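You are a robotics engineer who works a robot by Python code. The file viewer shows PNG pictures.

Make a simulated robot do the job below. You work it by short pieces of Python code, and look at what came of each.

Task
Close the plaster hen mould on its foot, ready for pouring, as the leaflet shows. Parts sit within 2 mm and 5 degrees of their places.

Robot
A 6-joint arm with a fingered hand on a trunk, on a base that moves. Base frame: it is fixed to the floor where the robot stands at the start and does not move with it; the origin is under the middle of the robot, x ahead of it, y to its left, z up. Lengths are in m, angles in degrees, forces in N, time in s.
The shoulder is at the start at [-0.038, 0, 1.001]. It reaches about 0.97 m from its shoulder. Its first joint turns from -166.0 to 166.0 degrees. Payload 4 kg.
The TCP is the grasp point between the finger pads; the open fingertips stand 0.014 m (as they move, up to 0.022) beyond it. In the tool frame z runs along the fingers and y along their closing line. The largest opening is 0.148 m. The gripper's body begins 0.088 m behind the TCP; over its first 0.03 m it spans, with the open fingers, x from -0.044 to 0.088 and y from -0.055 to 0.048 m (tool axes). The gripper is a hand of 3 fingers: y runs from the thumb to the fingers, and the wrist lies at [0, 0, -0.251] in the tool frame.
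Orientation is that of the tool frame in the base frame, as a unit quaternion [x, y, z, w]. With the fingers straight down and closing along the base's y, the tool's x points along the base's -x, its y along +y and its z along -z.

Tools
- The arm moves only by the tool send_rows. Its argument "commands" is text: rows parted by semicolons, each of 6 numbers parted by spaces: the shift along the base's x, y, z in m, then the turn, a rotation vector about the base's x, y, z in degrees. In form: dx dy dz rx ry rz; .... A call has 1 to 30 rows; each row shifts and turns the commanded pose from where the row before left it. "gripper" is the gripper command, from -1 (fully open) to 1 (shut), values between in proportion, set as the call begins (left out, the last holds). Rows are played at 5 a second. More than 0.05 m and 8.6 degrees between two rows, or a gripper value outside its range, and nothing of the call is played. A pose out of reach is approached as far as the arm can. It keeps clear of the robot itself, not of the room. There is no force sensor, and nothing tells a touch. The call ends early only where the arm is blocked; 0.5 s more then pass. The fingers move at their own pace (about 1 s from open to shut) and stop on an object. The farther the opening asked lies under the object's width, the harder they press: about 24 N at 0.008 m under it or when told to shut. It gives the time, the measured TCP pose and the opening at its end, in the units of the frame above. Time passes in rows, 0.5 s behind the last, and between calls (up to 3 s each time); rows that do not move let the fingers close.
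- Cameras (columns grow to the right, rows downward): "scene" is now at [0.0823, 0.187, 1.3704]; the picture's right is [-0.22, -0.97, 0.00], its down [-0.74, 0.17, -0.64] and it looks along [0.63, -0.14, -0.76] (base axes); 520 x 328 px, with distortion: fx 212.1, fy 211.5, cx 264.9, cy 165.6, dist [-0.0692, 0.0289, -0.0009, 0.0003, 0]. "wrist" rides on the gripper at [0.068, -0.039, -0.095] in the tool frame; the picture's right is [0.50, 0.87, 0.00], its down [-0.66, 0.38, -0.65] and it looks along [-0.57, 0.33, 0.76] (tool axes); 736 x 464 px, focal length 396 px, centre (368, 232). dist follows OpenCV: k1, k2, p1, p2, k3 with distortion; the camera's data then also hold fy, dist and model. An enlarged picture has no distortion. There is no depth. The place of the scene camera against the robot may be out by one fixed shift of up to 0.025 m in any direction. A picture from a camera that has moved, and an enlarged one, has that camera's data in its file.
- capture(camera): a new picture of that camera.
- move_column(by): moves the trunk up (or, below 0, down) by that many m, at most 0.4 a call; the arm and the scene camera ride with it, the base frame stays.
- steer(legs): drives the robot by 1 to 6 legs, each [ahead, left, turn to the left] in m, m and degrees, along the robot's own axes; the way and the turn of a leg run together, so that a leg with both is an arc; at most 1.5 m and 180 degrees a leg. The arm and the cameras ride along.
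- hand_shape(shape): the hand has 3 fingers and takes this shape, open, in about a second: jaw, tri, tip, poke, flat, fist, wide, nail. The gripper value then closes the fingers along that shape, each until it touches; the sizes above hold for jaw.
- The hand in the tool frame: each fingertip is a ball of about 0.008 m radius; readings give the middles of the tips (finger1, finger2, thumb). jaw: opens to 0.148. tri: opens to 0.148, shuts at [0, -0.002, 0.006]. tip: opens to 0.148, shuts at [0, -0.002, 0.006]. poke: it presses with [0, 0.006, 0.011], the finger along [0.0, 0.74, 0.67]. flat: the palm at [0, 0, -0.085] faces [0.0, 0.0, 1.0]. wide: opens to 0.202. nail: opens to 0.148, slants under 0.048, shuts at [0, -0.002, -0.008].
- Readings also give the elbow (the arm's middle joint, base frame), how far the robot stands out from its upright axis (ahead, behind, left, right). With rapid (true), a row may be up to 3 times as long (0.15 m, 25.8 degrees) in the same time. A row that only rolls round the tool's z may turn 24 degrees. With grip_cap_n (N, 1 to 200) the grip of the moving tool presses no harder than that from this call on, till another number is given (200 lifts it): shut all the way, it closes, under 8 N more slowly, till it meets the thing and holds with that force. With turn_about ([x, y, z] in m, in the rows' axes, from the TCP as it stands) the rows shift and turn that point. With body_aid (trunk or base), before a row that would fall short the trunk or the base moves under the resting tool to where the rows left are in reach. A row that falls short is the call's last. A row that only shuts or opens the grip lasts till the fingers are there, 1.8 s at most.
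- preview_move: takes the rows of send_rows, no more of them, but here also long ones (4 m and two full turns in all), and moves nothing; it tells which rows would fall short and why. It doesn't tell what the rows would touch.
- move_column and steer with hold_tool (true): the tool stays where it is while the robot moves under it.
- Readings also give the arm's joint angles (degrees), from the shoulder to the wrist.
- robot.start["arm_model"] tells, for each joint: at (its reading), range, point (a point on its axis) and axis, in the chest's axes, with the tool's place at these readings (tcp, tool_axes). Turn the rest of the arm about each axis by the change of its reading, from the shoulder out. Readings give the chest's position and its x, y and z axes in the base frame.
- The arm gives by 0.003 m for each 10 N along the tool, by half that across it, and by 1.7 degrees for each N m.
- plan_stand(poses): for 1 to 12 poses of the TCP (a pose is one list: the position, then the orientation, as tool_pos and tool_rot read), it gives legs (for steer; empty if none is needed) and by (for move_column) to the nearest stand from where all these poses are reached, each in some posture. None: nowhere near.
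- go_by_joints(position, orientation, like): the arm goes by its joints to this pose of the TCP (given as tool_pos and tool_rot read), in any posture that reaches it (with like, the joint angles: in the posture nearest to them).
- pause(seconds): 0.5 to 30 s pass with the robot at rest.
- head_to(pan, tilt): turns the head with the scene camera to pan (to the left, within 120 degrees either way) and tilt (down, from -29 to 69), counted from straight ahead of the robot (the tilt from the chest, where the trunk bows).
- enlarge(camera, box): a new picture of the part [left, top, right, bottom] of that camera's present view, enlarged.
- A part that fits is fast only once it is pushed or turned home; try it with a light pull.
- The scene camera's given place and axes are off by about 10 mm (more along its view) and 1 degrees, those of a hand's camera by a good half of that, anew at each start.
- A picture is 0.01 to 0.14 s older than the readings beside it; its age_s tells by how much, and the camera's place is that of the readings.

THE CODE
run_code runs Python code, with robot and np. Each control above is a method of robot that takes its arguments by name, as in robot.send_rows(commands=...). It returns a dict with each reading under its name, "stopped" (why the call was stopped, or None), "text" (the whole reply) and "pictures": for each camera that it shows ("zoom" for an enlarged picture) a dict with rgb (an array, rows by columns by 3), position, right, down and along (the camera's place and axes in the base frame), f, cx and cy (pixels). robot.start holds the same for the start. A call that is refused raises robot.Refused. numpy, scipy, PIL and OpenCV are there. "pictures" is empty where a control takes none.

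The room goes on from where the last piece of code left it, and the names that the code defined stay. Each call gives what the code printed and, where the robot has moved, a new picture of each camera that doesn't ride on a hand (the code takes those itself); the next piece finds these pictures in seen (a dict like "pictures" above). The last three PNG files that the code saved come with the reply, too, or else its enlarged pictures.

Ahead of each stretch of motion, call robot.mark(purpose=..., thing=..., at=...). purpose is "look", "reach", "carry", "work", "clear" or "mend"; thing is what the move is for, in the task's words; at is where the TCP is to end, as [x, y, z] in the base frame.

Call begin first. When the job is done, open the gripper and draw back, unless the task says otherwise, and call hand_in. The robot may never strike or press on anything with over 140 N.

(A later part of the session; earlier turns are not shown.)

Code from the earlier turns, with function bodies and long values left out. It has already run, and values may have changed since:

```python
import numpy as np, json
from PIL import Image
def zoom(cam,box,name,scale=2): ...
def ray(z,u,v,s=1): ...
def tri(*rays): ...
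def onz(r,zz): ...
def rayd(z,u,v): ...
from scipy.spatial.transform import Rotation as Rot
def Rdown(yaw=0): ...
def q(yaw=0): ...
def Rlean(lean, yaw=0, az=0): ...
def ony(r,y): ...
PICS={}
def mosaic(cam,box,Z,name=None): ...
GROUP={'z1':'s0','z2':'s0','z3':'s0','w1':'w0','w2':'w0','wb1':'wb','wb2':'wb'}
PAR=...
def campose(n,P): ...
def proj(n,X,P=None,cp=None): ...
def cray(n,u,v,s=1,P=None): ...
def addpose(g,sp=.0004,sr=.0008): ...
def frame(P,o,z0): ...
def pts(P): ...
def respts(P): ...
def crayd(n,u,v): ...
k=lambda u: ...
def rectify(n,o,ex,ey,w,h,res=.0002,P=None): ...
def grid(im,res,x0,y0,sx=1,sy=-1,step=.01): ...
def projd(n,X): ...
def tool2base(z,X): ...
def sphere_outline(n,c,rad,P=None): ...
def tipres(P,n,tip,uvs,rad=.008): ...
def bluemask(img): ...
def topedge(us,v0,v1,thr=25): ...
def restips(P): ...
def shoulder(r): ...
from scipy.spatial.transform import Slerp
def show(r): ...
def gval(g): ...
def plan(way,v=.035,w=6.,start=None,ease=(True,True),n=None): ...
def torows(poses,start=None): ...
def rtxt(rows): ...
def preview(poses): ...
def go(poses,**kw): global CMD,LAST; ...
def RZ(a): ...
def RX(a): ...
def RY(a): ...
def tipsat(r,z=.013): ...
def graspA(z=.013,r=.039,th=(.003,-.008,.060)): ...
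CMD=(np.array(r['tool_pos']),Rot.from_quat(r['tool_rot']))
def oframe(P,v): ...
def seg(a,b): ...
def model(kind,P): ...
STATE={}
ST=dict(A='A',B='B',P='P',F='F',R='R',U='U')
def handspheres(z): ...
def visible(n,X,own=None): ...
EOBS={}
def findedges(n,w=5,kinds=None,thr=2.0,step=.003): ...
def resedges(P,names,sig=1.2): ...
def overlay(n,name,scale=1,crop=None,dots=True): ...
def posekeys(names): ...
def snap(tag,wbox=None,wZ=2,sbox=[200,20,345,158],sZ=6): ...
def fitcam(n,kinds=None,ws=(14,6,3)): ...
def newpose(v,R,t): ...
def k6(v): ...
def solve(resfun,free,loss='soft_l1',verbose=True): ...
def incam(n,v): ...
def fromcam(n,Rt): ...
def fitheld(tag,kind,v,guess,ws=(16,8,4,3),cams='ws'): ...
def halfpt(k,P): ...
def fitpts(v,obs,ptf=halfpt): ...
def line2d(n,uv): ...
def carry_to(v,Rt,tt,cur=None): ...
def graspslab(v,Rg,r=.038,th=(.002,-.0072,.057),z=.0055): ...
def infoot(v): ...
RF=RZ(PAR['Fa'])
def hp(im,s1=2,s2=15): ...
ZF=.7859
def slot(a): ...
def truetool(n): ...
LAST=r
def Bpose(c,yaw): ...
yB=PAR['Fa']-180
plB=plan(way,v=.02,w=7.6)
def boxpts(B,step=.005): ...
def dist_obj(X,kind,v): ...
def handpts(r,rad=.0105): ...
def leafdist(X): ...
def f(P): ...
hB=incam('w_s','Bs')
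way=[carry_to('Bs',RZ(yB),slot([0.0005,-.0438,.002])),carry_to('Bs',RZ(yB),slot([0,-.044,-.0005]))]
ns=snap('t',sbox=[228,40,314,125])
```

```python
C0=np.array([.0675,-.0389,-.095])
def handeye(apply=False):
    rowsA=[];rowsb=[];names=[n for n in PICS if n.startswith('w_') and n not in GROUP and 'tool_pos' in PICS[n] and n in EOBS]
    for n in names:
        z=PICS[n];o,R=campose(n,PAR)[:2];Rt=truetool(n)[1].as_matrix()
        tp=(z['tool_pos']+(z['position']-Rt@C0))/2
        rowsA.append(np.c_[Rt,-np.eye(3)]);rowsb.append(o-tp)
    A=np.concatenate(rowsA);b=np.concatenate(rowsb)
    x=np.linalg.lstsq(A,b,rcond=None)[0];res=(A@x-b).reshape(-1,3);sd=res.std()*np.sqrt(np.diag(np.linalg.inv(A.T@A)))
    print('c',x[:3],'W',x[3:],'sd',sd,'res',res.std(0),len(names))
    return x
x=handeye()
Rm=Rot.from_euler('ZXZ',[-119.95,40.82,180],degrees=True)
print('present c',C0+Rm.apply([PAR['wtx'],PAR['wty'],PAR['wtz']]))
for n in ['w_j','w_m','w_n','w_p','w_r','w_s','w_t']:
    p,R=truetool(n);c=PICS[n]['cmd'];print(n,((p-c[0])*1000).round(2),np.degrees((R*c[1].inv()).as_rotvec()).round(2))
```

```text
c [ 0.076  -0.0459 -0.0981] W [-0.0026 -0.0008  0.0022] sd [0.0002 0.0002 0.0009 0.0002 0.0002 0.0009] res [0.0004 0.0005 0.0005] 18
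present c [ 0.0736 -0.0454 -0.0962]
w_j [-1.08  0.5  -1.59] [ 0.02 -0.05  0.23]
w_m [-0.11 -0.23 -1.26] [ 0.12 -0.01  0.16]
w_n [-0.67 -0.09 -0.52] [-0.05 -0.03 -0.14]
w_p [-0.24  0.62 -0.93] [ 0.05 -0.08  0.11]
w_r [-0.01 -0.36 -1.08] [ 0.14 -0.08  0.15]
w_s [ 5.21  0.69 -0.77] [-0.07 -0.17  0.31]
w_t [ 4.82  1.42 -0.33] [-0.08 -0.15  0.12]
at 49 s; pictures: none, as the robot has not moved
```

```python
def applyshift(x):
    global ZF,C0
    W=x[3:];old={n:campose(n,PAR)[0] for n in PICS}
    wt=Rm.inv().apply(x[:3]-C0);PAR.update(wtx=wt[0],wty=wt[1],wtz=wt[2])
    for i,k_ in enumerate('xyz'): PAR['sb'+k_]+=W[i]
    for k_ in list(PAR):
        if k_[0] in 'ABPFRU' and k_[-1]=='x' and k_[:-1]+'y' in PAR and k_[:-1]+'a' in PAR:
            v=k_[:-1];PAR[v+'x']+=W[0];PAR[v+'y']+=W[1]
            if v+'z_' in PAR: PAR[v+'z_']+=W[2]
    for k_ in('zb','zt','Fz'): PAR[k_]+=W[2]
    ZF+=W[2];done=set()
    for n in PICS:
        g=GROUP.get(n,n)
        if g in done or g+'_x' not in PAR: continue
        done.add(g);d=old[n]+W-campose(n,PAR)[0]
        for i,k_ in enumerate('xyz'): PAR[g+'_'+k_]+=d[i]
applyshift(x)
def truetool(n):
    o,R=campose(n,PAR)[:2]
    Rn=R@Rot.from_rotvec([PAR['wrx'],PAR['wry'],PAR['wrz']]).as_matrix().T
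    on=o-Rn@np.array([PAR['wtx'],PAR['wty'],PAR['wtz']])
    Rt=Rot.from_matrix(Rn)*Rm.inv()
    return on-Rt.apply(C0),Rt
for n in ['w_j','w_m','w_n','w_p','w_r','w_s','w_t']:
    p,R=truetool(n);c=PICS[n]['cmd'];print(n,((p-c[0])*1000).round(2))
infoot('Bt');print(slot([0,0,0]),PAR['zb'])
R,t=oframe(PAR,'Bt');pt,Rt=truetool('w_t');print('tips in B',(Rt.apply(PICS['w_t']['tips'])+pt-t)@R)
# push pose: finger2 behind the half
Rpush=RF*RY(-5)*RX(25)*Rdown(-120)
tp=tipsat(.082,.006);print('tips rel TCP in foot axes',RF.inv().apply(Rpush.apply(tp)))
def pushpose(yf,zf=.019,xf=0.): return slot([xf,yf,zf])-Rpush.apply(tp[1]),Rpush
for yf in(-.108,-.056):
    p,R=pushpose(yf);Hs=handpts(.082);Hh=R.apply(Hs[:,:3])+p
    newpose('Bx_',RZ(yB),slot([0,max(yf+.056,-.0438),0]))
    w=p-.251*R.as_matrix()[:,2]
    print(p.round(3),'reach',np.linalg.norm(w-shoulder(LAST)).round(3),(1000*(dist_obj(Hh,'B','Bx_')-Hs[:,3])).round(0),int(1000*(dist_obj(Hh,'A','Ao')-Hs[:,3]).min()),int(1000*(dist_obj(Hh,'P','P')-Hs[:,3]).min()),int(1000*(leafdist(Hh)-Hs[:,3]).min()))
```

```text
w_j [-0.69  0.39 -0.71]
w_m [ 0.3  -0.63 -0.43]
w_n [-0.25 -0.49  0.31]
w_p [-0.35  0.39 -0.87]
w_r [-0.13 -0.58 -1.02]
w_s [ 0.08 -0.61 -0.72]
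w_t [-0.33  0.16 -0.26]
Bt in foot mm [ -0.34 -43.77  -0.08] deg [  0.13   0.02 179.61]
[0.8591 0.2946 0.7881] 0.770018848423331
tips in B [[-0.0243  0.0483  0.0603]
 [ 0.0245  0.0469  0.0545]
 [-0.0002 -0.0053  0.0566]]
tips rel TCP in foot axes [[ 0.0697  0.0397  0.018 ]
 [ 0.0035 -0.0718 -0.0399]
 [-0.0718  0.0397  0.0057]]
[0.853 0.259 0.847] reach 0.668 [54. 49. 45. 41. 36. 33. 30. 28. 28. 26. 25. 25. 25. 26. 28. 30. 30. 31.
 32. 33. 35. 36. 38. 39. 35. 28. 23. 18. 16. 16. 17. 19. 19. 19. 18. 18.
 18. 17. 16. 13. 13. 12. 11. 10.  9.  8.  8.  7. 49. 44. 39. 34. 29. 25.
 23. 23. 23. 23. 23. 25. 26. 28. 31. 34. 34. 35. 36. 38. 39. 40. 41. 43.
 43. 80.] 3 40 88
[0.857 0.311 0.847] reach 0.678 [54. 49. 45. 41. 38. 35. 33. 32. 32. 32. 31. 32. 32. 34. 35. 38. 38. 39.
 40. 41. 43. 44. 45. 47. 32. 25. 18. 13.  8.  7.  9. 11. 11. 10. 10. 10.
 10.  9.  9.  6.  6.  4.  3.  2.  1.  0. -0. -1. 49. 44. 39. 34. 30. 28.
 27. 28. 28. 29. 30. 31. 33. 35. 38. 41. 41. 42. 44. 45. 46. 48. 49. 50.
 43. 84.] 4 51 138
at 49 s; pictures: none, as the robot has not moved
```

```python
Rpush=RF*RY(-2)*RX(30)*Rdown(-120)
def clear(poses,rs,objs,every=1):
    for i,(p,R) in enumerate(poses):
        r_=rs[min(i,len(rs)-1)];Hs=handpts(r_);Hh=R.apply(Hs[:,:3])+p;w=p-.251*R.as_matrix()[:,2]
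        if i%every==0 or i==len(poses)-1: print(i,p.round(3),'reach',np.linalg.norm(w-shoulder(LAST)).round(3),{v:int(1000*(dist_obj(Hh,k_,v)-Hs[:,3]).min()) for k_,v in objs},'leaf',int(1000*min((leafdist(Hh)-Hs[:,3]).min(),leafdist(w[None])[0]-.06)))
p,R=CMD;pa=p+RF.apply([0,-.0015,0])
rel=[(p+RF.apply([0,-.0008,0]),R),(pa,R)]+plan([(pa+[0,0,.052],R)],v=.02,start=(pa,R))
p0_,_=pushpose(-.108,.022)
app=plan([(p0_+[0,-.008,.066],Rpush),(p0_+[0,0,.02],Rpush),(p0_,Rpush)],v=.02,w=7.5,start=rel[-1])
objs=[('A','Ao'),('B','Bt'),('F','F'),('P','P')]
clear(rel,[.04,.048],objs);print()
clear(app,[.05,.065,.082],objs);print()
clear(plan([pushpose(-.056,.022)],v=.012,start=app[-1]),[.082],objs[:1])
_=preview(rel+app)
```

```text
0 [0.852 0.22  0.851] reach 0.682 {'Ao': 10, 'Bt': -2, 'F': 42, 'P': 65} leaf 101
1 [0.852 0.219 0.851] reach 0.681 {'Ao': 6, 'Bt': 3, 'F': 40, 'P': 62} leaf 99
2 [0.852 0.219 0.857] reach 0.681 {'Ao': 8, 'Bt': 3, 'F': 46, 'P': 64} leaf 99
3 [0.852 0.219 0.87 ] reach 0.681 {'Ao': 12, 'Bt': 3, 'F': 59, 'P': 67} leaf 99
4 [0.852 0.219 0.886] reach 0.681 {'Ao': 19, 'Bt': 4, 'F': 75, 'P': 73} leaf 99
5 [0.852 0.219 0.898] reach 0.682 {'Ao': 24, 'Bt': 11, 'F': 87, 'P': 78} leaf 99
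6 [0.852 0.219 0.903] reach 0.682 {'Ao': 27, 'Bt': 15, 'F': 92, 'P': 80} leaf 99

0 [0.852 0.22  0.905] reach 0.679 {'Ao': 27, 'Bt': 17, 'F': 95, 'P': 80} leaf 100
1 [0.853 0.222 0.909] reach 0.674 {'Ao': 24, 'Bt': 24, 'F': 101, 'P': 75} leaf 104
2 [0.853 0.225 0.913] reach 0.668 {'Ao': 31, 'Bt': 35, 'F': 104, 'P': 74} leaf 101
3 [0.853 0.228 0.916] reach 0.664 {'Ao': 37, 'Bt': 36, 'F': 104, 'P': 80} leaf 98
4 [0.854 0.231 0.919] reach 0.661 {'Ao': 42, 'Bt': 36, 'F': 103, 'P': 86} leaf 94
5 [0.854 0.234 0.92 ] reach 0.661 {'Ao': 46, 'Bt': 35, 'F': 101, 'P': 91} leaf 90
6 [0.854 0.237 0.921] reach 0.662 {'Ao': 48, 'Bt': 34, 'F': 99, 'P': 97} leaf 86
7 [0.854 0.24  0.922] reach 0.664 {'Ao': 51, 'Bt': 31, 'F': 95, 'P': 93} leaf 81
8 [0.854 0.243 0.922] reach 0.669 {'Ao': 53, 'Bt': 27, 'F': 91, 'P': 90} leaf 77
9 [0.854 0.246 0.922] reach 0.675 {'Ao': 56, 'Bt': 22, 'F': 86, 'P': 87} leaf 72
10 [0.854 0.249 0.918] reach 0.678 {'Ao': 52, 'Bt': 18, 'F': 80, 'P': 82} leaf 66
11 [0.854 0.253 0.897] reach 0.678 {'Ao': 33, 'Bt': 14, 'F': 59, 'P': 66} leaf 52
12 [0.854 0.255 0.875] reach 0.678 {'Ao': 17, 'Bt': 10, 'F': 38, 'P': 51} leaf 38
13 [0.854 0.255 0.862] reach 0.679 {'Ao': 9, 'Bt': 7, 'F': 27, 'P': 45} leaf 31
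14 [0.854 0.255 0.856] reach 0.679 {'Ao': 8, 'Bt': 7, 'F': 23, 'P': 44} leaf 28

0 [0.854 0.258 0.856] reach 0.68 {'Ao': 8} leaf 30
1 [0.855 0.266 0.856] reach 0.681 {'Ao': 8} leaf 35
2 [0.856 0.276 0.856] reach 0.682 {'Ao': 8} leaf 42
3 [0.857 0.286 0.856] reach 0.683 {'Ao': 8} leaf 50
4 [0.858 0.297 0.856] reach 0.685 {'Ao': 8} leaf 58
5 [0.858 0.304 0.856] reach 0.686 {'Ao': 8} leaf 64
6 [0.858 0.307 0.856] reach 0.687 {'Ao': 8} leaf 66
22 rows, max 0.0223 7.0 every row is in reach
at 49 s; pictures: scene
```

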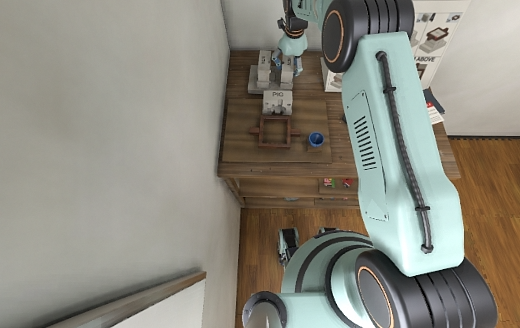

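```python
robot.mark(purpose='clear',thing='second hen half (with sockets)',at=[float(x) for x in rel[-1][0].round(4)])
r=go(rel,gripper=gval(.080))
robot.mark(purpose='reach',thing='back of the second hen half',at=[float(x) for x in app[-1][0].round(4)])
r=go(app,gripper=-1)
ST['B']='Bt'
ns=snap('u',sbox=[228,40,314,125])
STATE['w_u'].pop('R',None)
fitheld('u','B','Bu',oframe(PAR,'Bt'),ws=(14,8,4,3))
infoot('Bu');overlay('w_u','a.png');overlay('s_u','b.png',2)
def tipsfoot(n):
    pt,Rt=truetool(n);print('tips in foot mm',(RF.inv().apply(Rt.apply(PICS[n]['tips'])+pt-slot([0,0,0]))*1000).round(1))
tipsfoot('w_u')
```

```text
t 51.2 pos [0.8514, 0.2192, 0.9011] rot [0.998, -0.042, 0.044, 0.004] gap 0.0804 
tips [[0.041, 0.0242, 0.0065], [-0.0403, 0.0238, 0.0059], [0.0, -0.049, 0.0064]] 
q [-9.1, 54.6, 0.0, 51.8, -3.0, 61.0, 105.2] stopped None trunk [-0.269, 0.047]
err mm [-0.9  0.2 -2. ] deg [-0.02 -0.23  0.12]
t 54.5 pos [0.8533, 0.2545, 0.8556] rot [0.854, 0.451, 0.153, -0.21] gap 0.1472 
tips [[0.0712, 0.0413, 0.0062], [-0.0708, 0.0412, 0.0063], [0.0003, -0.0814, 0.0062]] 
q [-1.3, 60.9, 0.0, 52.6, 35.2, 58.6, 16.7] stopped None trunk [-0.269, 0.047]
err mm [-0.9 -0.4 -0.7] deg [ 0.06  0.03 -0.13]
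Bux=0.8554±0.0001; Buy=0.2509±0.0001; Buz_=0.7882±0.0001; Bur=0.0390±0.0721; Bup=0.0316±0.1001; Bua=174.8392±0.0489
w_u [-0.47 -0.07  0.16] [-0.1  -0.08  0.07] {'A': 81, 'P': 6, 'F': 52, 'B': 127} 0.15
s_u [-0.36 -0.02  0.29] [-0.   -0.    0.02] {'A': 167, 'P': 158, 'F': 109, 'R': 95, 'B': 158} 0.11
Bu in foot mm [ -0.12 -43.86   0.03] deg [  0.04   0.03 179.55]
tips in foot mm [[  68.4   -1.6   84.7]
 [  -0.3 -108.    20.5]
 [ -73.2   -1.8   79.6]]
at 55 s; pictures: scene, a.png, b.png
```

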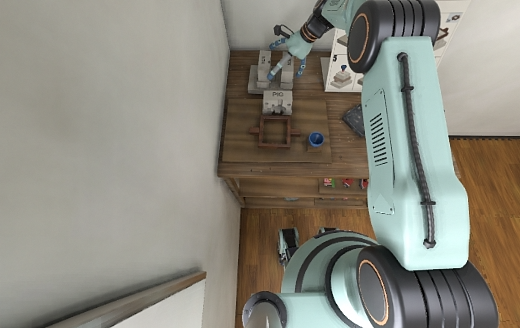

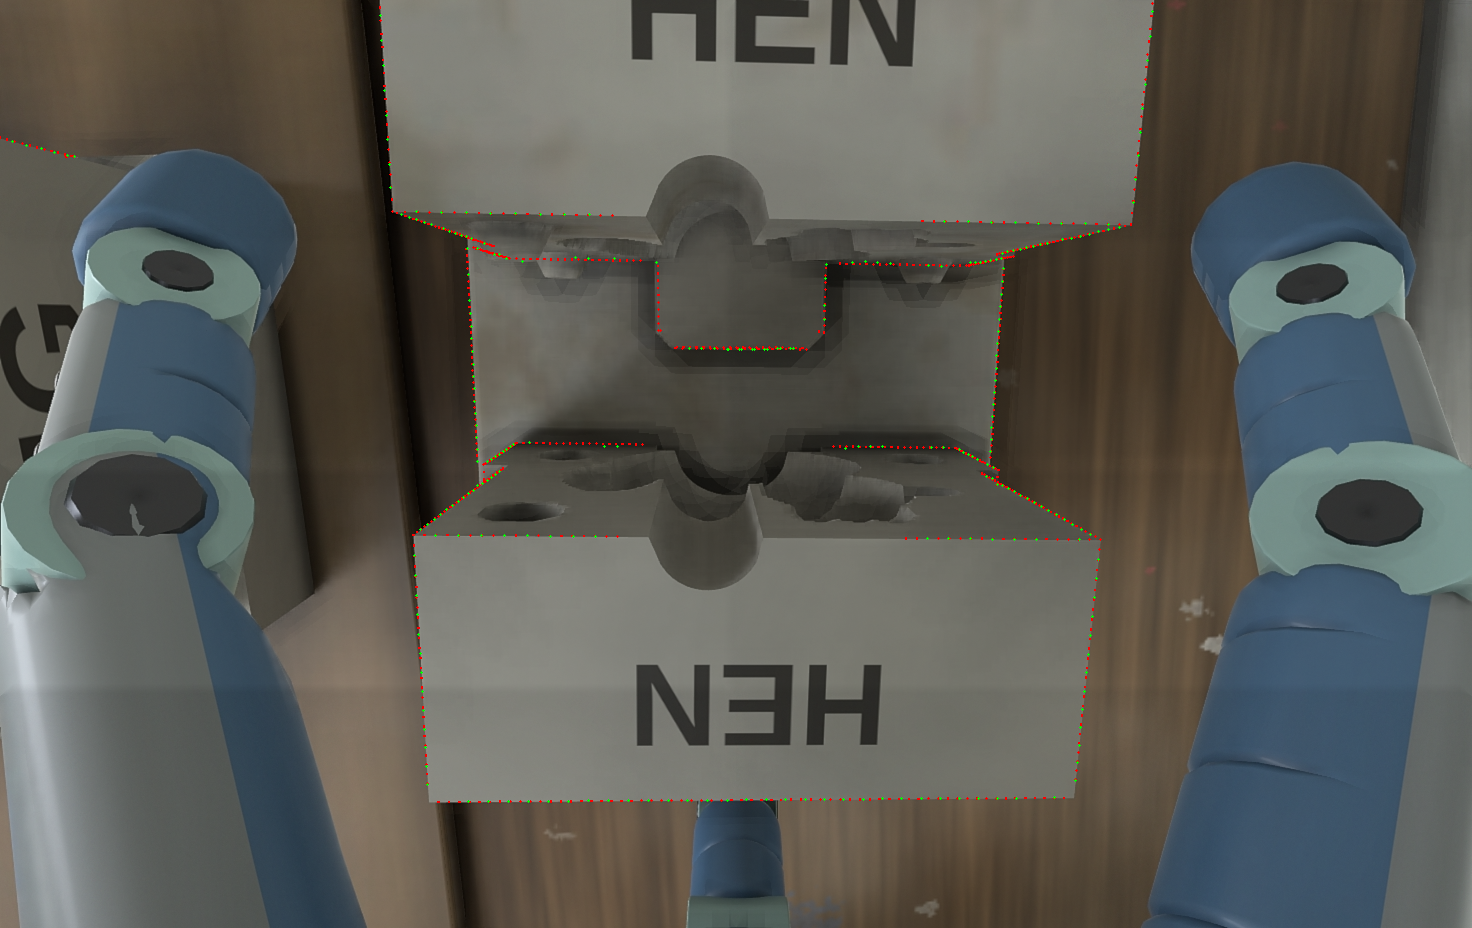

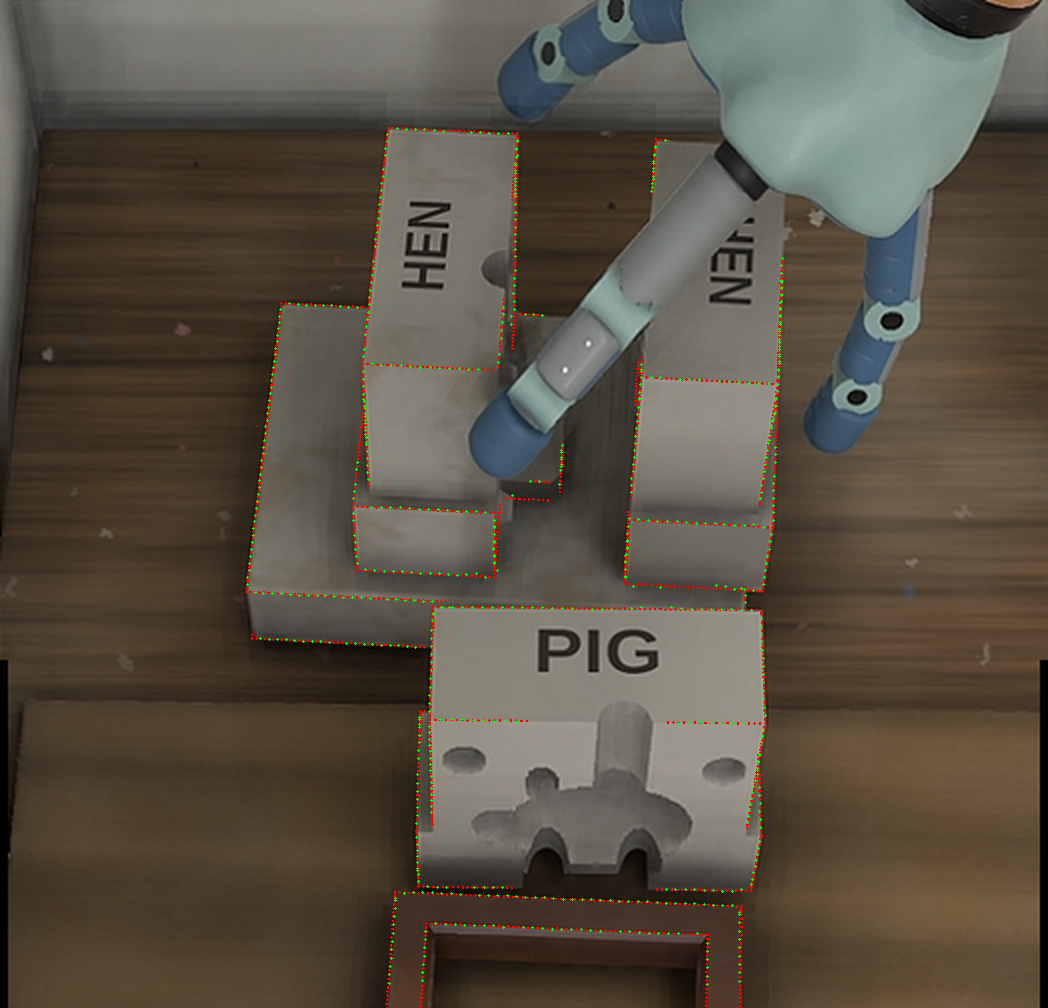

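```python
p,R=CMD
robot.mark(purpose='work',thing='second hen half, slide it against the first',at=[float(x) for x in (p+RF.apply([0,.054,0])).round(4)])
r=go(plan([(p+RF.apply([.0003,.043,0]),R)],v=.005))
ns=snap('v',sbox=[228,40,314,125])
STATE['w_v'].pop('R',None)
fitheld('v','B','Bv',(RZ(yB).as_matrix(),slot([0,-.011,0])),ws=(24,14,8,4,3))
infoot('Bv');overlay('w_v','a.png');overlay('s_v','b.png',2);tipsfoot('w_v')
```

```text
t 57.0 pos [0.8559, 0.2971, 0.8569] rot [0.853, 0.452, 0.152, -0.209] gap 0.1473 
tips [[0.0712, 0.0413, 0.0062], [-0.0708, 0.0412, 0.0063], [0.0003, -0.0814, 0.0062]] 
q [-4.9, 62.0, 0.0, 49.9, 34.2, 57.9, 20.9] stopped None trunk [-0.269, 0.047]
err mm [-2.1 -0.6  0.6] deg [-0.08  0.04  0.02]
Bvx=0.8582±0.0001; Bvy=0.2834±0.0001; Bvz_=0.7882±0.0001; Bvr=0.0627±0.0945; Bvp=0.0390±0.1283; Bva=174.9776±0.0715
w_v [-0.36 -1.12 -0.67] [-0.01 -0.02 -0.05] {'A': 73, 'F': 60, 'B': 93} 0.1
s_v [-0.36 -0.02  0.23] [-0.01 -0.01  0.02] {'A': 125, 'P': 164, 'F': 120, 'R': 97, 'B': 137} 0.1
Bv in foot mm [ -0.   -11.22   0.03] deg [  0.06   0.04 179.69]
tips in foot mm [[ 68.4  41.2  85.5]
 [ -0.3 -65.5  21.7]
 [-73.2  40.9  80.4]]
at 57 s; pictures: scene, a.png, b.png
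```

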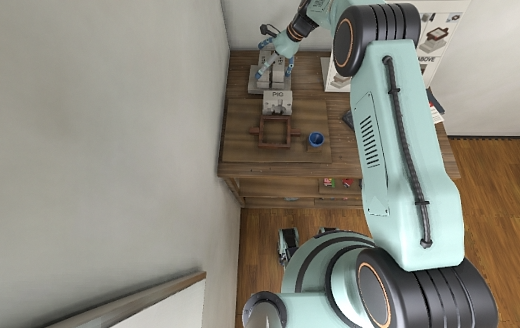

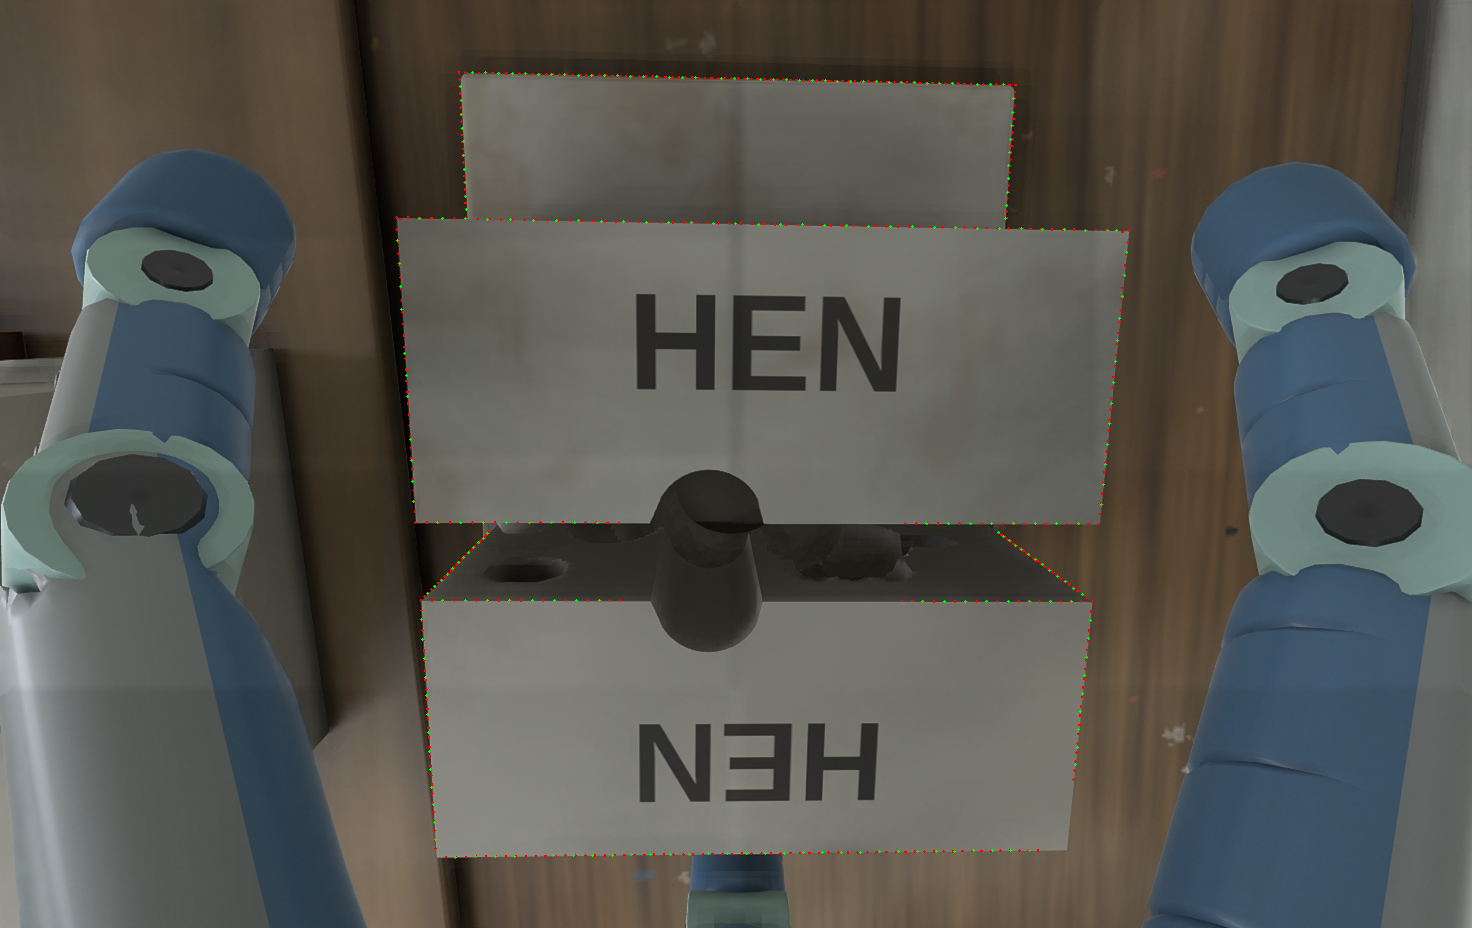

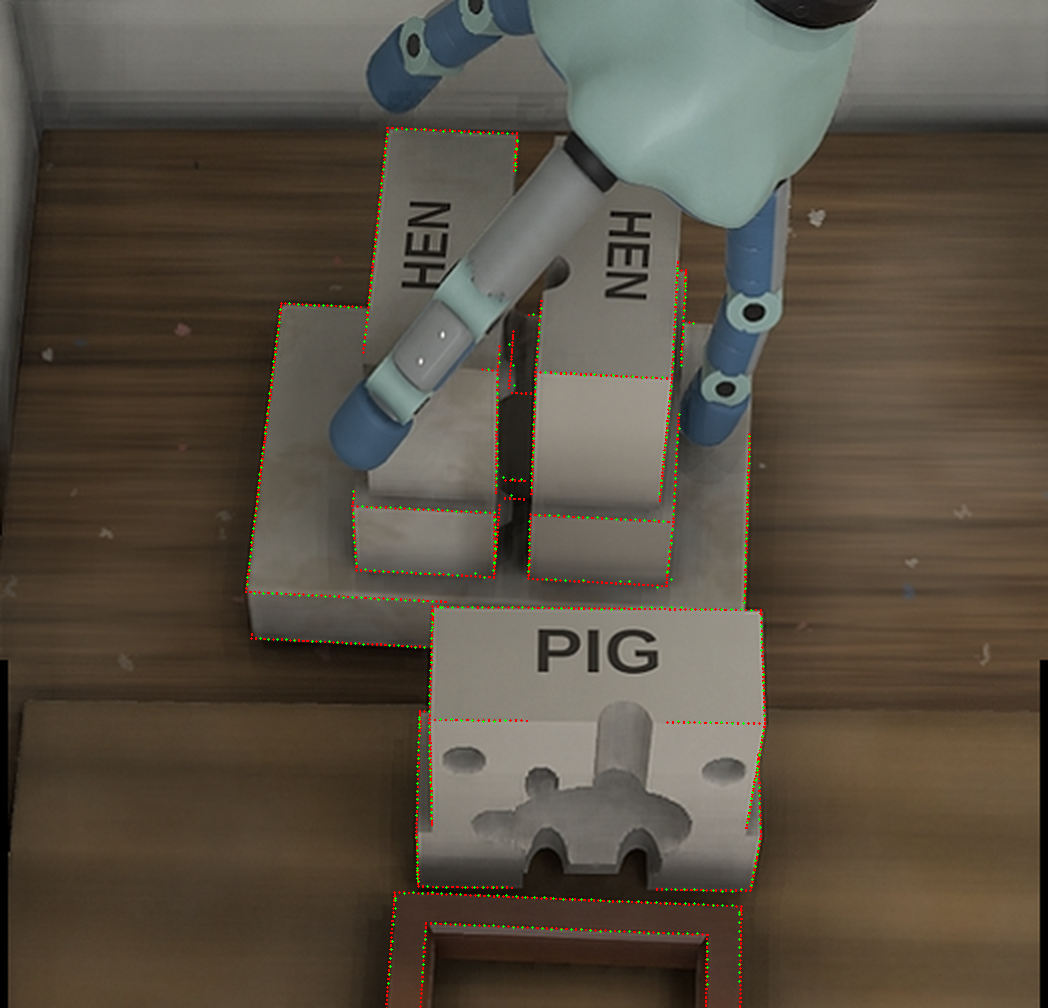

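```python
p,R=CMD
r=go(plan([(p+RF.apply([0,.0120,0]),R)],v=.003))
ns=snap('w',sbox=[228,40,314,125])
STATE['w_w'].pop('R',None)
def fitmany(tag,items,ws=(8,4,3),cams='ws'):
    ns=[c+'_'+tag for c in cams];keys=[]
    for kind,v,guess in items:
        for n in ns: STATE[n][kind]=v
        newpose(v,*guess);keys+=k6(v)
    for w in ws:
        for n in ns: findedges(n,w if n[0]=='w' else max(3,w//3))
        solve(lambda P:resedges(P,ns),posekeys(ns)+keys,loss='cauchy' if w<10 else 'soft_l1',verbose=False)
    for n in ns: print(n,(np.array([PAR[n+'_'+k] for k in 'xyz'])*1000).round(2),np.degrees([PAR[n+'_'+k] for k in 'abc']).round(2),{k:len(v[0]) for k,v in EOBS[n].items()},np.median(np.abs(resedges(PAR,[n]))).round(2))
    for _,v,_ in items: infoot(v)
fitmany('w',[('A','Aw',oframe(PAR,'Ao')),('B','Bw',(RZ(yB).as_matrix(),slot([0,0,0])))],ws=(14,8,4,3))
overlay('w_w','a.png');overlay('s_w','b.png',2,dots=False);tipsfoot('w_w')
m=mosaic('wrist',[276,215,460,331],4);Image.fromarray(m['rgb']).save('c.png')
```

```text
t 58.8 pos [0.8586, 0.3078, 0.856] rot [0.853, 0.452, 0.152, -0.209] gap 0.1473 
tips [[0.0712, 0.0413, 0.0062], [-0.0708, 0.0412, 0.0063], [0.0003, -0.0814, 0.0062]] 
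q [-5.9, 62.7, 0.0, 48.4, 33.8, 58.0, 22.3] stopped None trunk [-0.269, 0.047]
err mm [-0.4 -1.9 -0.3] deg [-0.08  0.04  0.02]
w_w [-0.97 -0.    0.85] [-0.   -0.02 -0.02] {'A': 145, 'F': 63, 'B': 65} 0.13
s_w [-0.48 -0.05  0.33] [ 0.01 -0.01 -0.  ] {'A': 109, 'P': 168, 'F': 132, 'R': 95, 'B': 136} 0.1
Aw in foot mm [-0.16  0.74  0.26] deg [ 0.07 -0.02 -0.17]
Bw in foot mm [0.01 0.19 0.26] deg [   0.11    0.15 -179.7 ]
tips in foot mm [[ 69.   53.1  85.3]
 [  0.3 -53.5  21.4]
 [-72.7  52.9  80.2]]
at 59 s; pictures: scene, a.png, b.png, c.png
```

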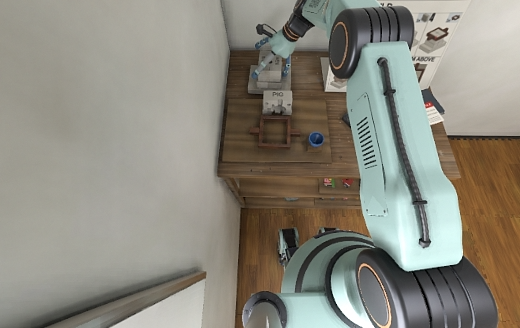

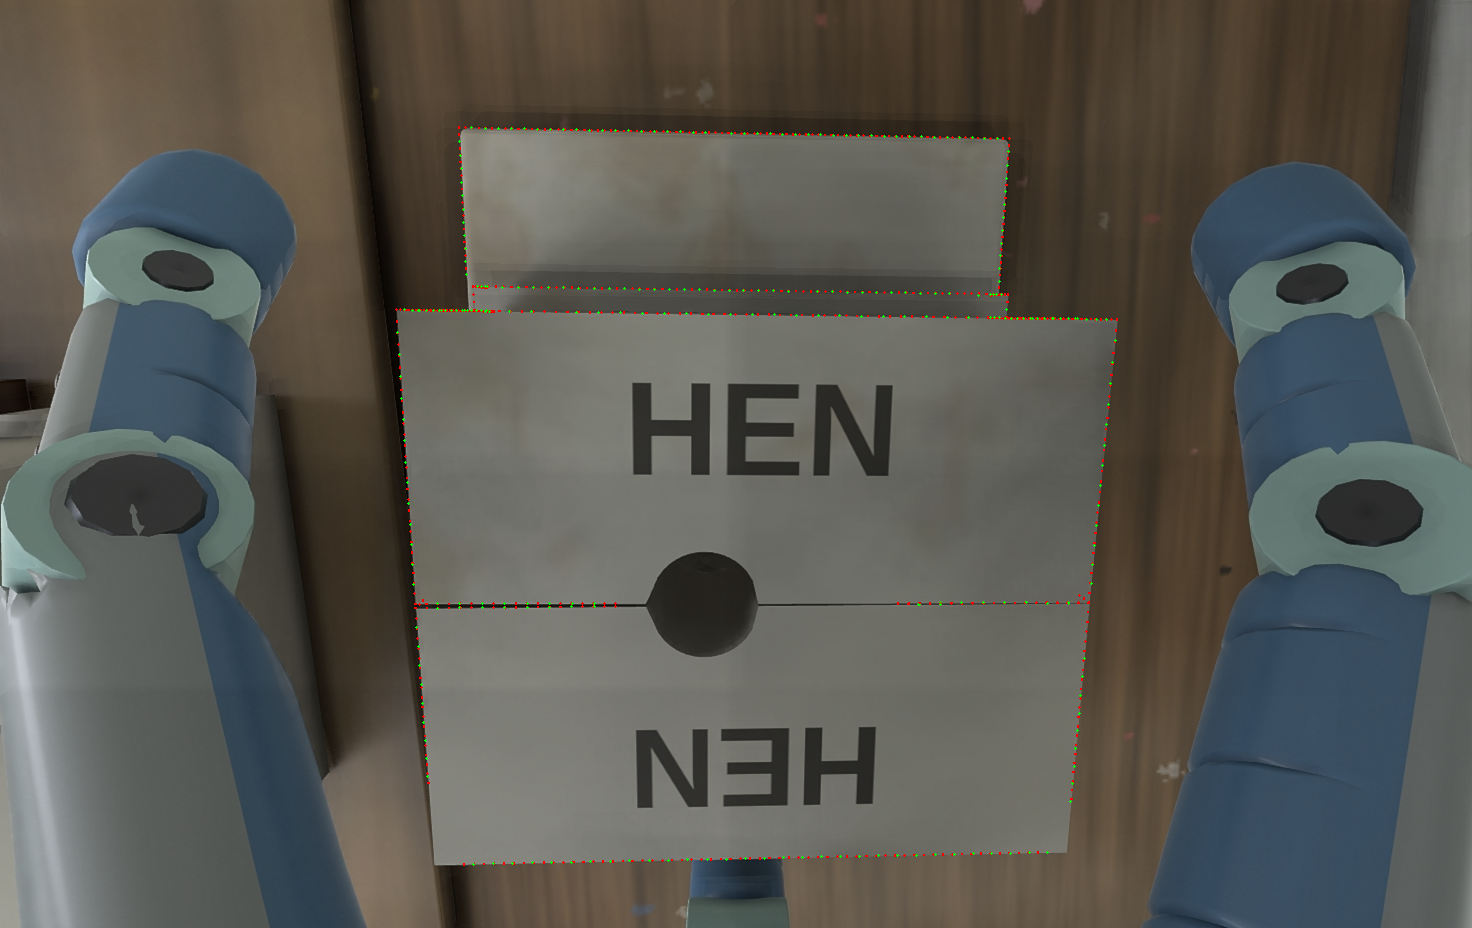

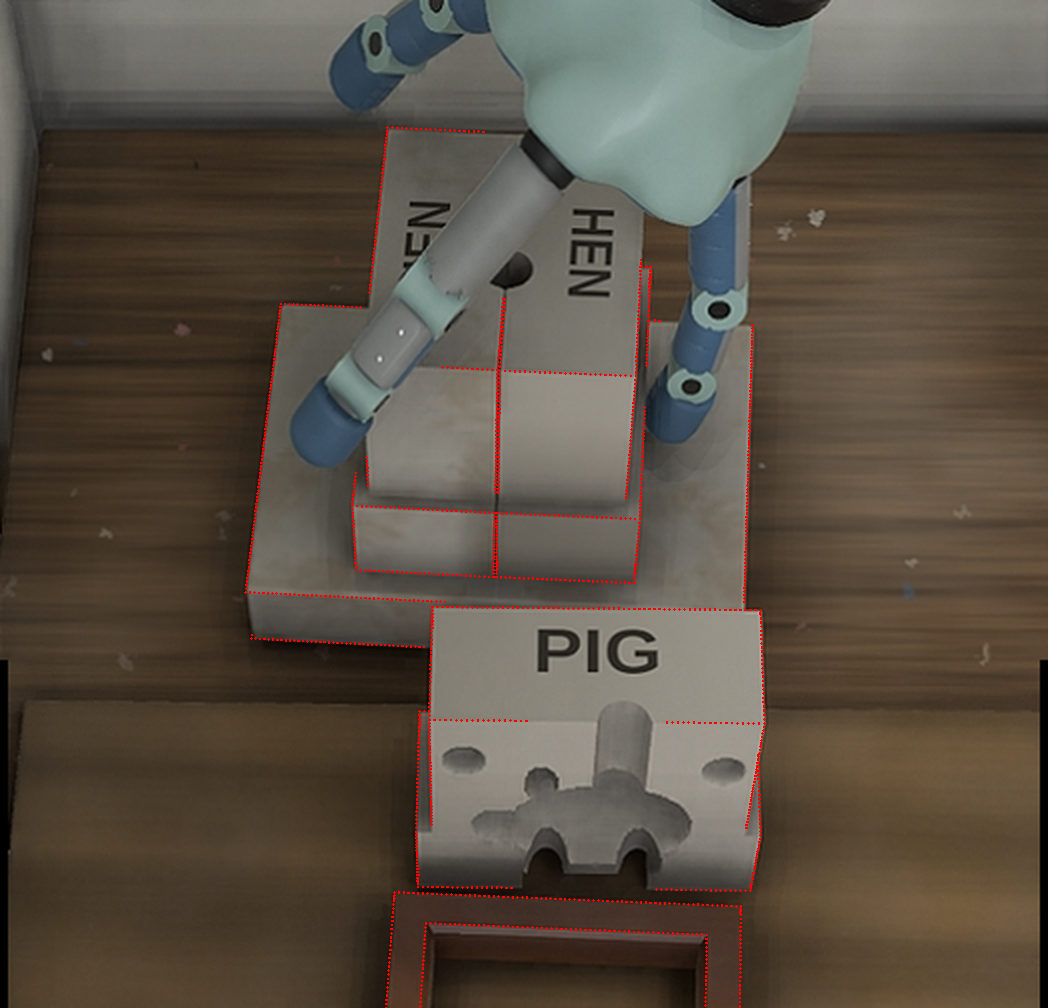

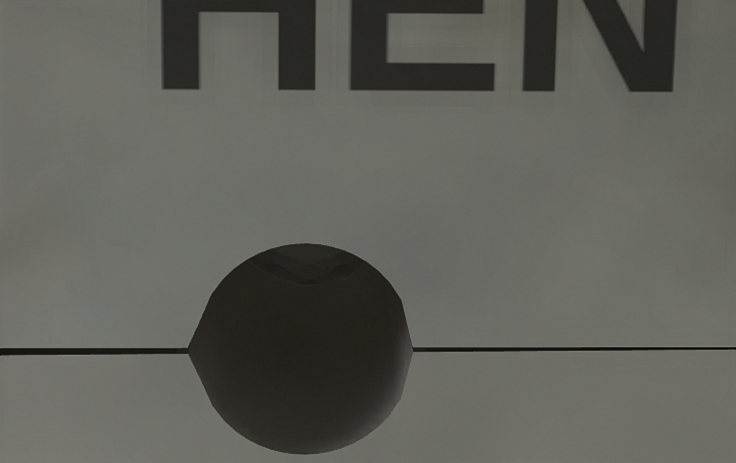

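```python
R,t=oframe(PAR,'R')
ims=[]
for n in('w_d','s_p'):
    o=R@np.array([.075,.095,PAR['Rh']])+t
    ims.append(grid(rectify(n,o,-R[:,1],-R[:,0],.19,.15,.00025),.00025,.095,.075,sx=-1,sy=-1))
Image.fromarray(np.hstack(ims)).save('a.png')
loc=lambda X:((X-t)@R*1000).round(1)
print('lug',[loc(onz(cray('w_q',*uv),PAR['zb']+PAR['Rh']-.0004)) for uv in[(1168,180),(1281,272),(1198,350),(1085,274)]])
print('inner foot line',[loc(onz(cray('s_c',*uv,2),PAR['zb'])) for uv in[(553,756),(818,768)]],[loc(onz(cray('w_c',*uv),PAR['zb'])) for uv in[(707,704),(935,503)]])
Rring=RY(-2.5)*Rdown(-90)
Xt=np.array([[.866*.073,.5*.073,.006],[-.866*.073,.5*.073,.006],[0,-.055,.006]])
tt=Rring.apply(Xt);c=np.array([.0205,0,0])-np.r_[tt[:2,0].mean(),0,0];c[2]=.011-tt[2,2];print(tt+c,c)
gR=(R@c+t,RZ(PAR['Ra'])*Rring);print(gR[0])
p,Rc=CMD
wayR=[(p+RF.apply([0,-.007,.004]),Rc),(p+RF.apply([0,-.012,.045]),Rc),(p+RF.apply([-.012,-.014,.085]),Rc),(np.array([.72,.29,.945]),Slerp([0,1],Rot.concatenate([Rc,gR[1]]))(.6)),(gR[0]+[.012,0,.125],gR[1]),(gR[0]+[0,0,.06],gR[1]),(gR[0]+[0,0,0],gR[1])]
plR=plan(wayR,v=.025,w=6)
PAR['Gl']=.02
clear(plR,[.082],[('A','Aw'),('B','Bw'),('P','P'),('R','R'),('U','U')])
_=preview(plR)
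```

```text
lug [array([-10.3, -91. ,  19.4]), array([-10.3, -56.8,  19.4]), array([  9.9, -56.8,  19.4]), array([ 10.6, -90.4,  19.4])]
inner foot line [array([52.2, 42.9,  0. ]), array([ 51.8, -42.9,   0. ])] [array([50.9, 44.3,  0. ]), array([-46.9,  44.9,   0. ])]
[[ 0.0205  0.0632  0.015 ]
 [ 0.0205 -0.0632  0.015 ]
 [-0.0709 -0.      0.011 ]] [-0.0162  0.      0.0194]
[0.5931 0.2846 0.7894]
0 [0.858 0.303 0.861] reach 0.686 {'Aw': 9, 'Bw': 3, 'P': 53, 'R': 131, 'U': 263} leaf 64
1 [0.858 0.299 0.877] reach 0.685 {'Aw': 17, 'Bw': 10, 'P': 59, 'R': 141, 'U': 266} leaf 68
2 [0.858 0.298 0.903] reach 0.684 {'Aw': 38, 'Bw': 13, 'P': 74, 'R': 159, 'U': 270} leaf 81
3 [0.852 0.297 0.931] reach 0.679 {'Aw': 57, 'Bw': 17, 'P': 94, 'R': 178, 'U': 269} leaf 103
4 [0.842 0.296 0.942] reach 0.671 {'Aw': 63, 'Bw': 26, 'P': 97, 'R': 180, 'U': 263} leaf 119
5 [0.824 0.295 0.943] reach 0.659 {'Aw': 69, 'Bw': 33, 'P': 89, 'R': 168, 'U': 251} leaf 137
6 [0.799 0.294 0.944] reach 0.64 {'Aw': 75, 'Bw': 40, 'P': 82, 'R': 156, 'U': 234} leaf 144
7 [0.771 0.293 0.945] reach 0.617 {'Aw': 73, 'Bw': 51, 'P': 68, 'R': 148, 'U': 214} leaf 153
8 [0.743 0.291 0.945] reach 0.593 {'Aw': 72, 'Bw': 67, 'P': 60, 'R': 144, 'U': 195} leaf 164
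9 [0.717 0.29  0.945] reach 0.571 {'Aw': 77, 'Bw': 85, 'P': 59, 'R': 141, 'U': 179} leaf 176
10 [0.69  0.288 0.943] reach 0.547 {'Aw': 90, 'Bw': 99, 'P': 61, 'R': 133, 'U': 161} leaf 192
11 [0.662 0.287 0.938] reach 0.521 {'Aw': 109, 'Bw': 116, 'P': 60, 'R': 126, 'U': 141} leaf 210
12 [0.635 0.286 0.931] reach 0.497 {'Aw': 129, 'Bw': 135, 'P': 61, 'R': 121, 'U': 123} leaf 228
13 [0.614 0.285 0.922] reach 0.478 {'Aw': 147, 'Bw': 152, 'P': 64, 'R': 114, 'U': 109} leaf 241
14 [0.604 0.285 0.912] reach 0.469 {'Aw': 156, 'Bw': 161, 'P': 62, 'R': 105, 'U': 98} leaf 247
15 [0.598 0.285 0.891] reach 0.461 {'Aw': 159, 'Bw': 164, 'P': 54, 'R': 86, 'U': 80} leaf 248
16 [0.594 0.285 0.863] reach 0.457 {'Aw': 162, 'Bw': 167, 'P': 49, 'R': 61, 'U': 61} leaf 245
17 [0.593 0.285 0.838] reach 0.458 {'Aw': 159, 'Bw': 163, 'P': 50, 'R': 36, 'U': 52} leaf 240
18 [0.593 0.285 0.814] reach 0.46 {'Aw': 158, 'Bw': 163, 'P': 49, 'R': 15, 'U': 51} leaf 235
19 [0.593 0.285 0.797] reach 0.463 {'Aw': 158, 'Bw': 163, 'P': 48, 'R': 4, 'U': 51} leaf 232
20 [0.593 0.285 0.789] reach 0.464 {'Aw': 158, 'Bw': 163, 'P': 48, 'R': 3, 'U': 51} leaf 230
21 rows, max 0.0291 4.9 every row is in reach
at 59 s; pictures: scene, a.png
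```

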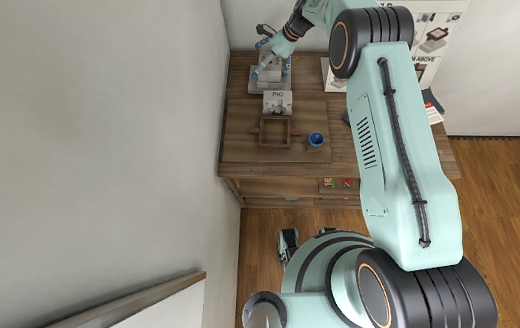

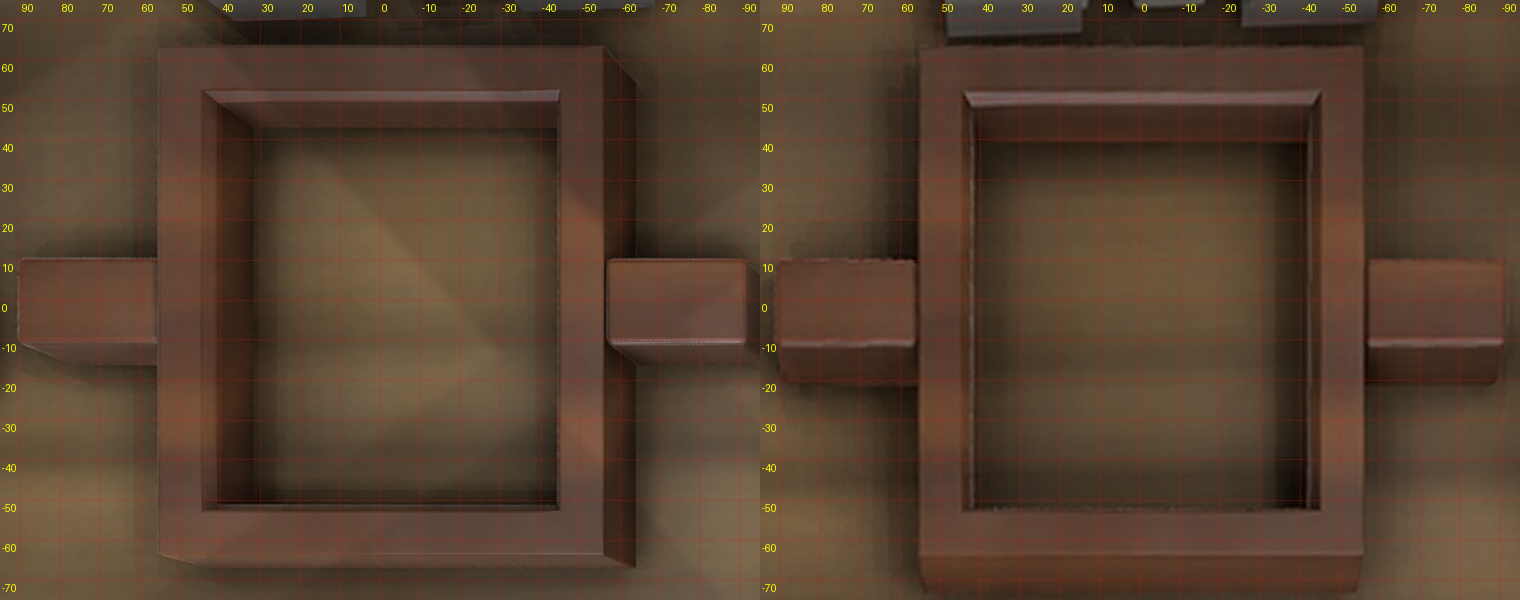

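```python
PAR.update(Gl=.022,Gw=.182,Jl=.1014,Jw=.0856)
gR=(gR[0]+[.0008,0,.0005],gR[1])
wayR[-3:]=[(gR[0]+[.012,0,.125],gR[1]),(gR[0]+[0,0,.06],gR[1]),gR]
plR=plan(wayR,v=.025,w=6)
robot.mark(purpose='reach',thing='clamping ring',at=[float(x) for x in gR[0].round(4)])
r=go(plR)
ST.update(A='Aw',B='Bw',U='U')
ns=snap('x',sbox=[228,45,330,165])
fitcam('w_x',ws=(14,6,3));fitcam('s_x',ws=(4,3))
overlay('w_x','a.png');overlay('s_x','b.png',2,dots=False)
def tipsin(n,v):
    R,t=oframe(PAR,v);pt,Rt=truetool(n);print('tips in',v,'mm',((Rt.apply(PICS[n]['tips'])+pt-t)@R*1000).round(1))
tipsin('w_x','R')
```

```text
t 63.6 pos [0.5928, 0.2851, 0.7888] rot [0.732, 0.681, 0.014, 0.018] gap 0.147 
tips [[0.0712, 0.0413, 0.0062], [-0.0708, 0.0412, 0.0063], [0.0003, -0.0814, 0.0062]] 
q [-21.7, 39.3, 0.0, 112.6, -13.2, 18.9, 38.0] stopped None trunk [-0.269, 0.047]
err mm [-1.1  0.5 -1.1] deg [-0.24 -0.09 -0.24]
w_x [-0.29  0.56  0.6 ] [-0.11  0.21 -0.21] {'P': 12, 'R': 214} 0.51
s_x [-0.05  0.16  0.24] [ 0.   -0.   -0.01] {'A': 36, 'F': 60, 'R': 126, 'B': 6, 'U': 60} 0.12
tips in R mm [[ 25.5  71.4  13.8]
 [ 24.6 -70.6  14.4]
 [-97.5   1.2   8.9]]
at 64 s; pictures: scene, a.png, b.png
```

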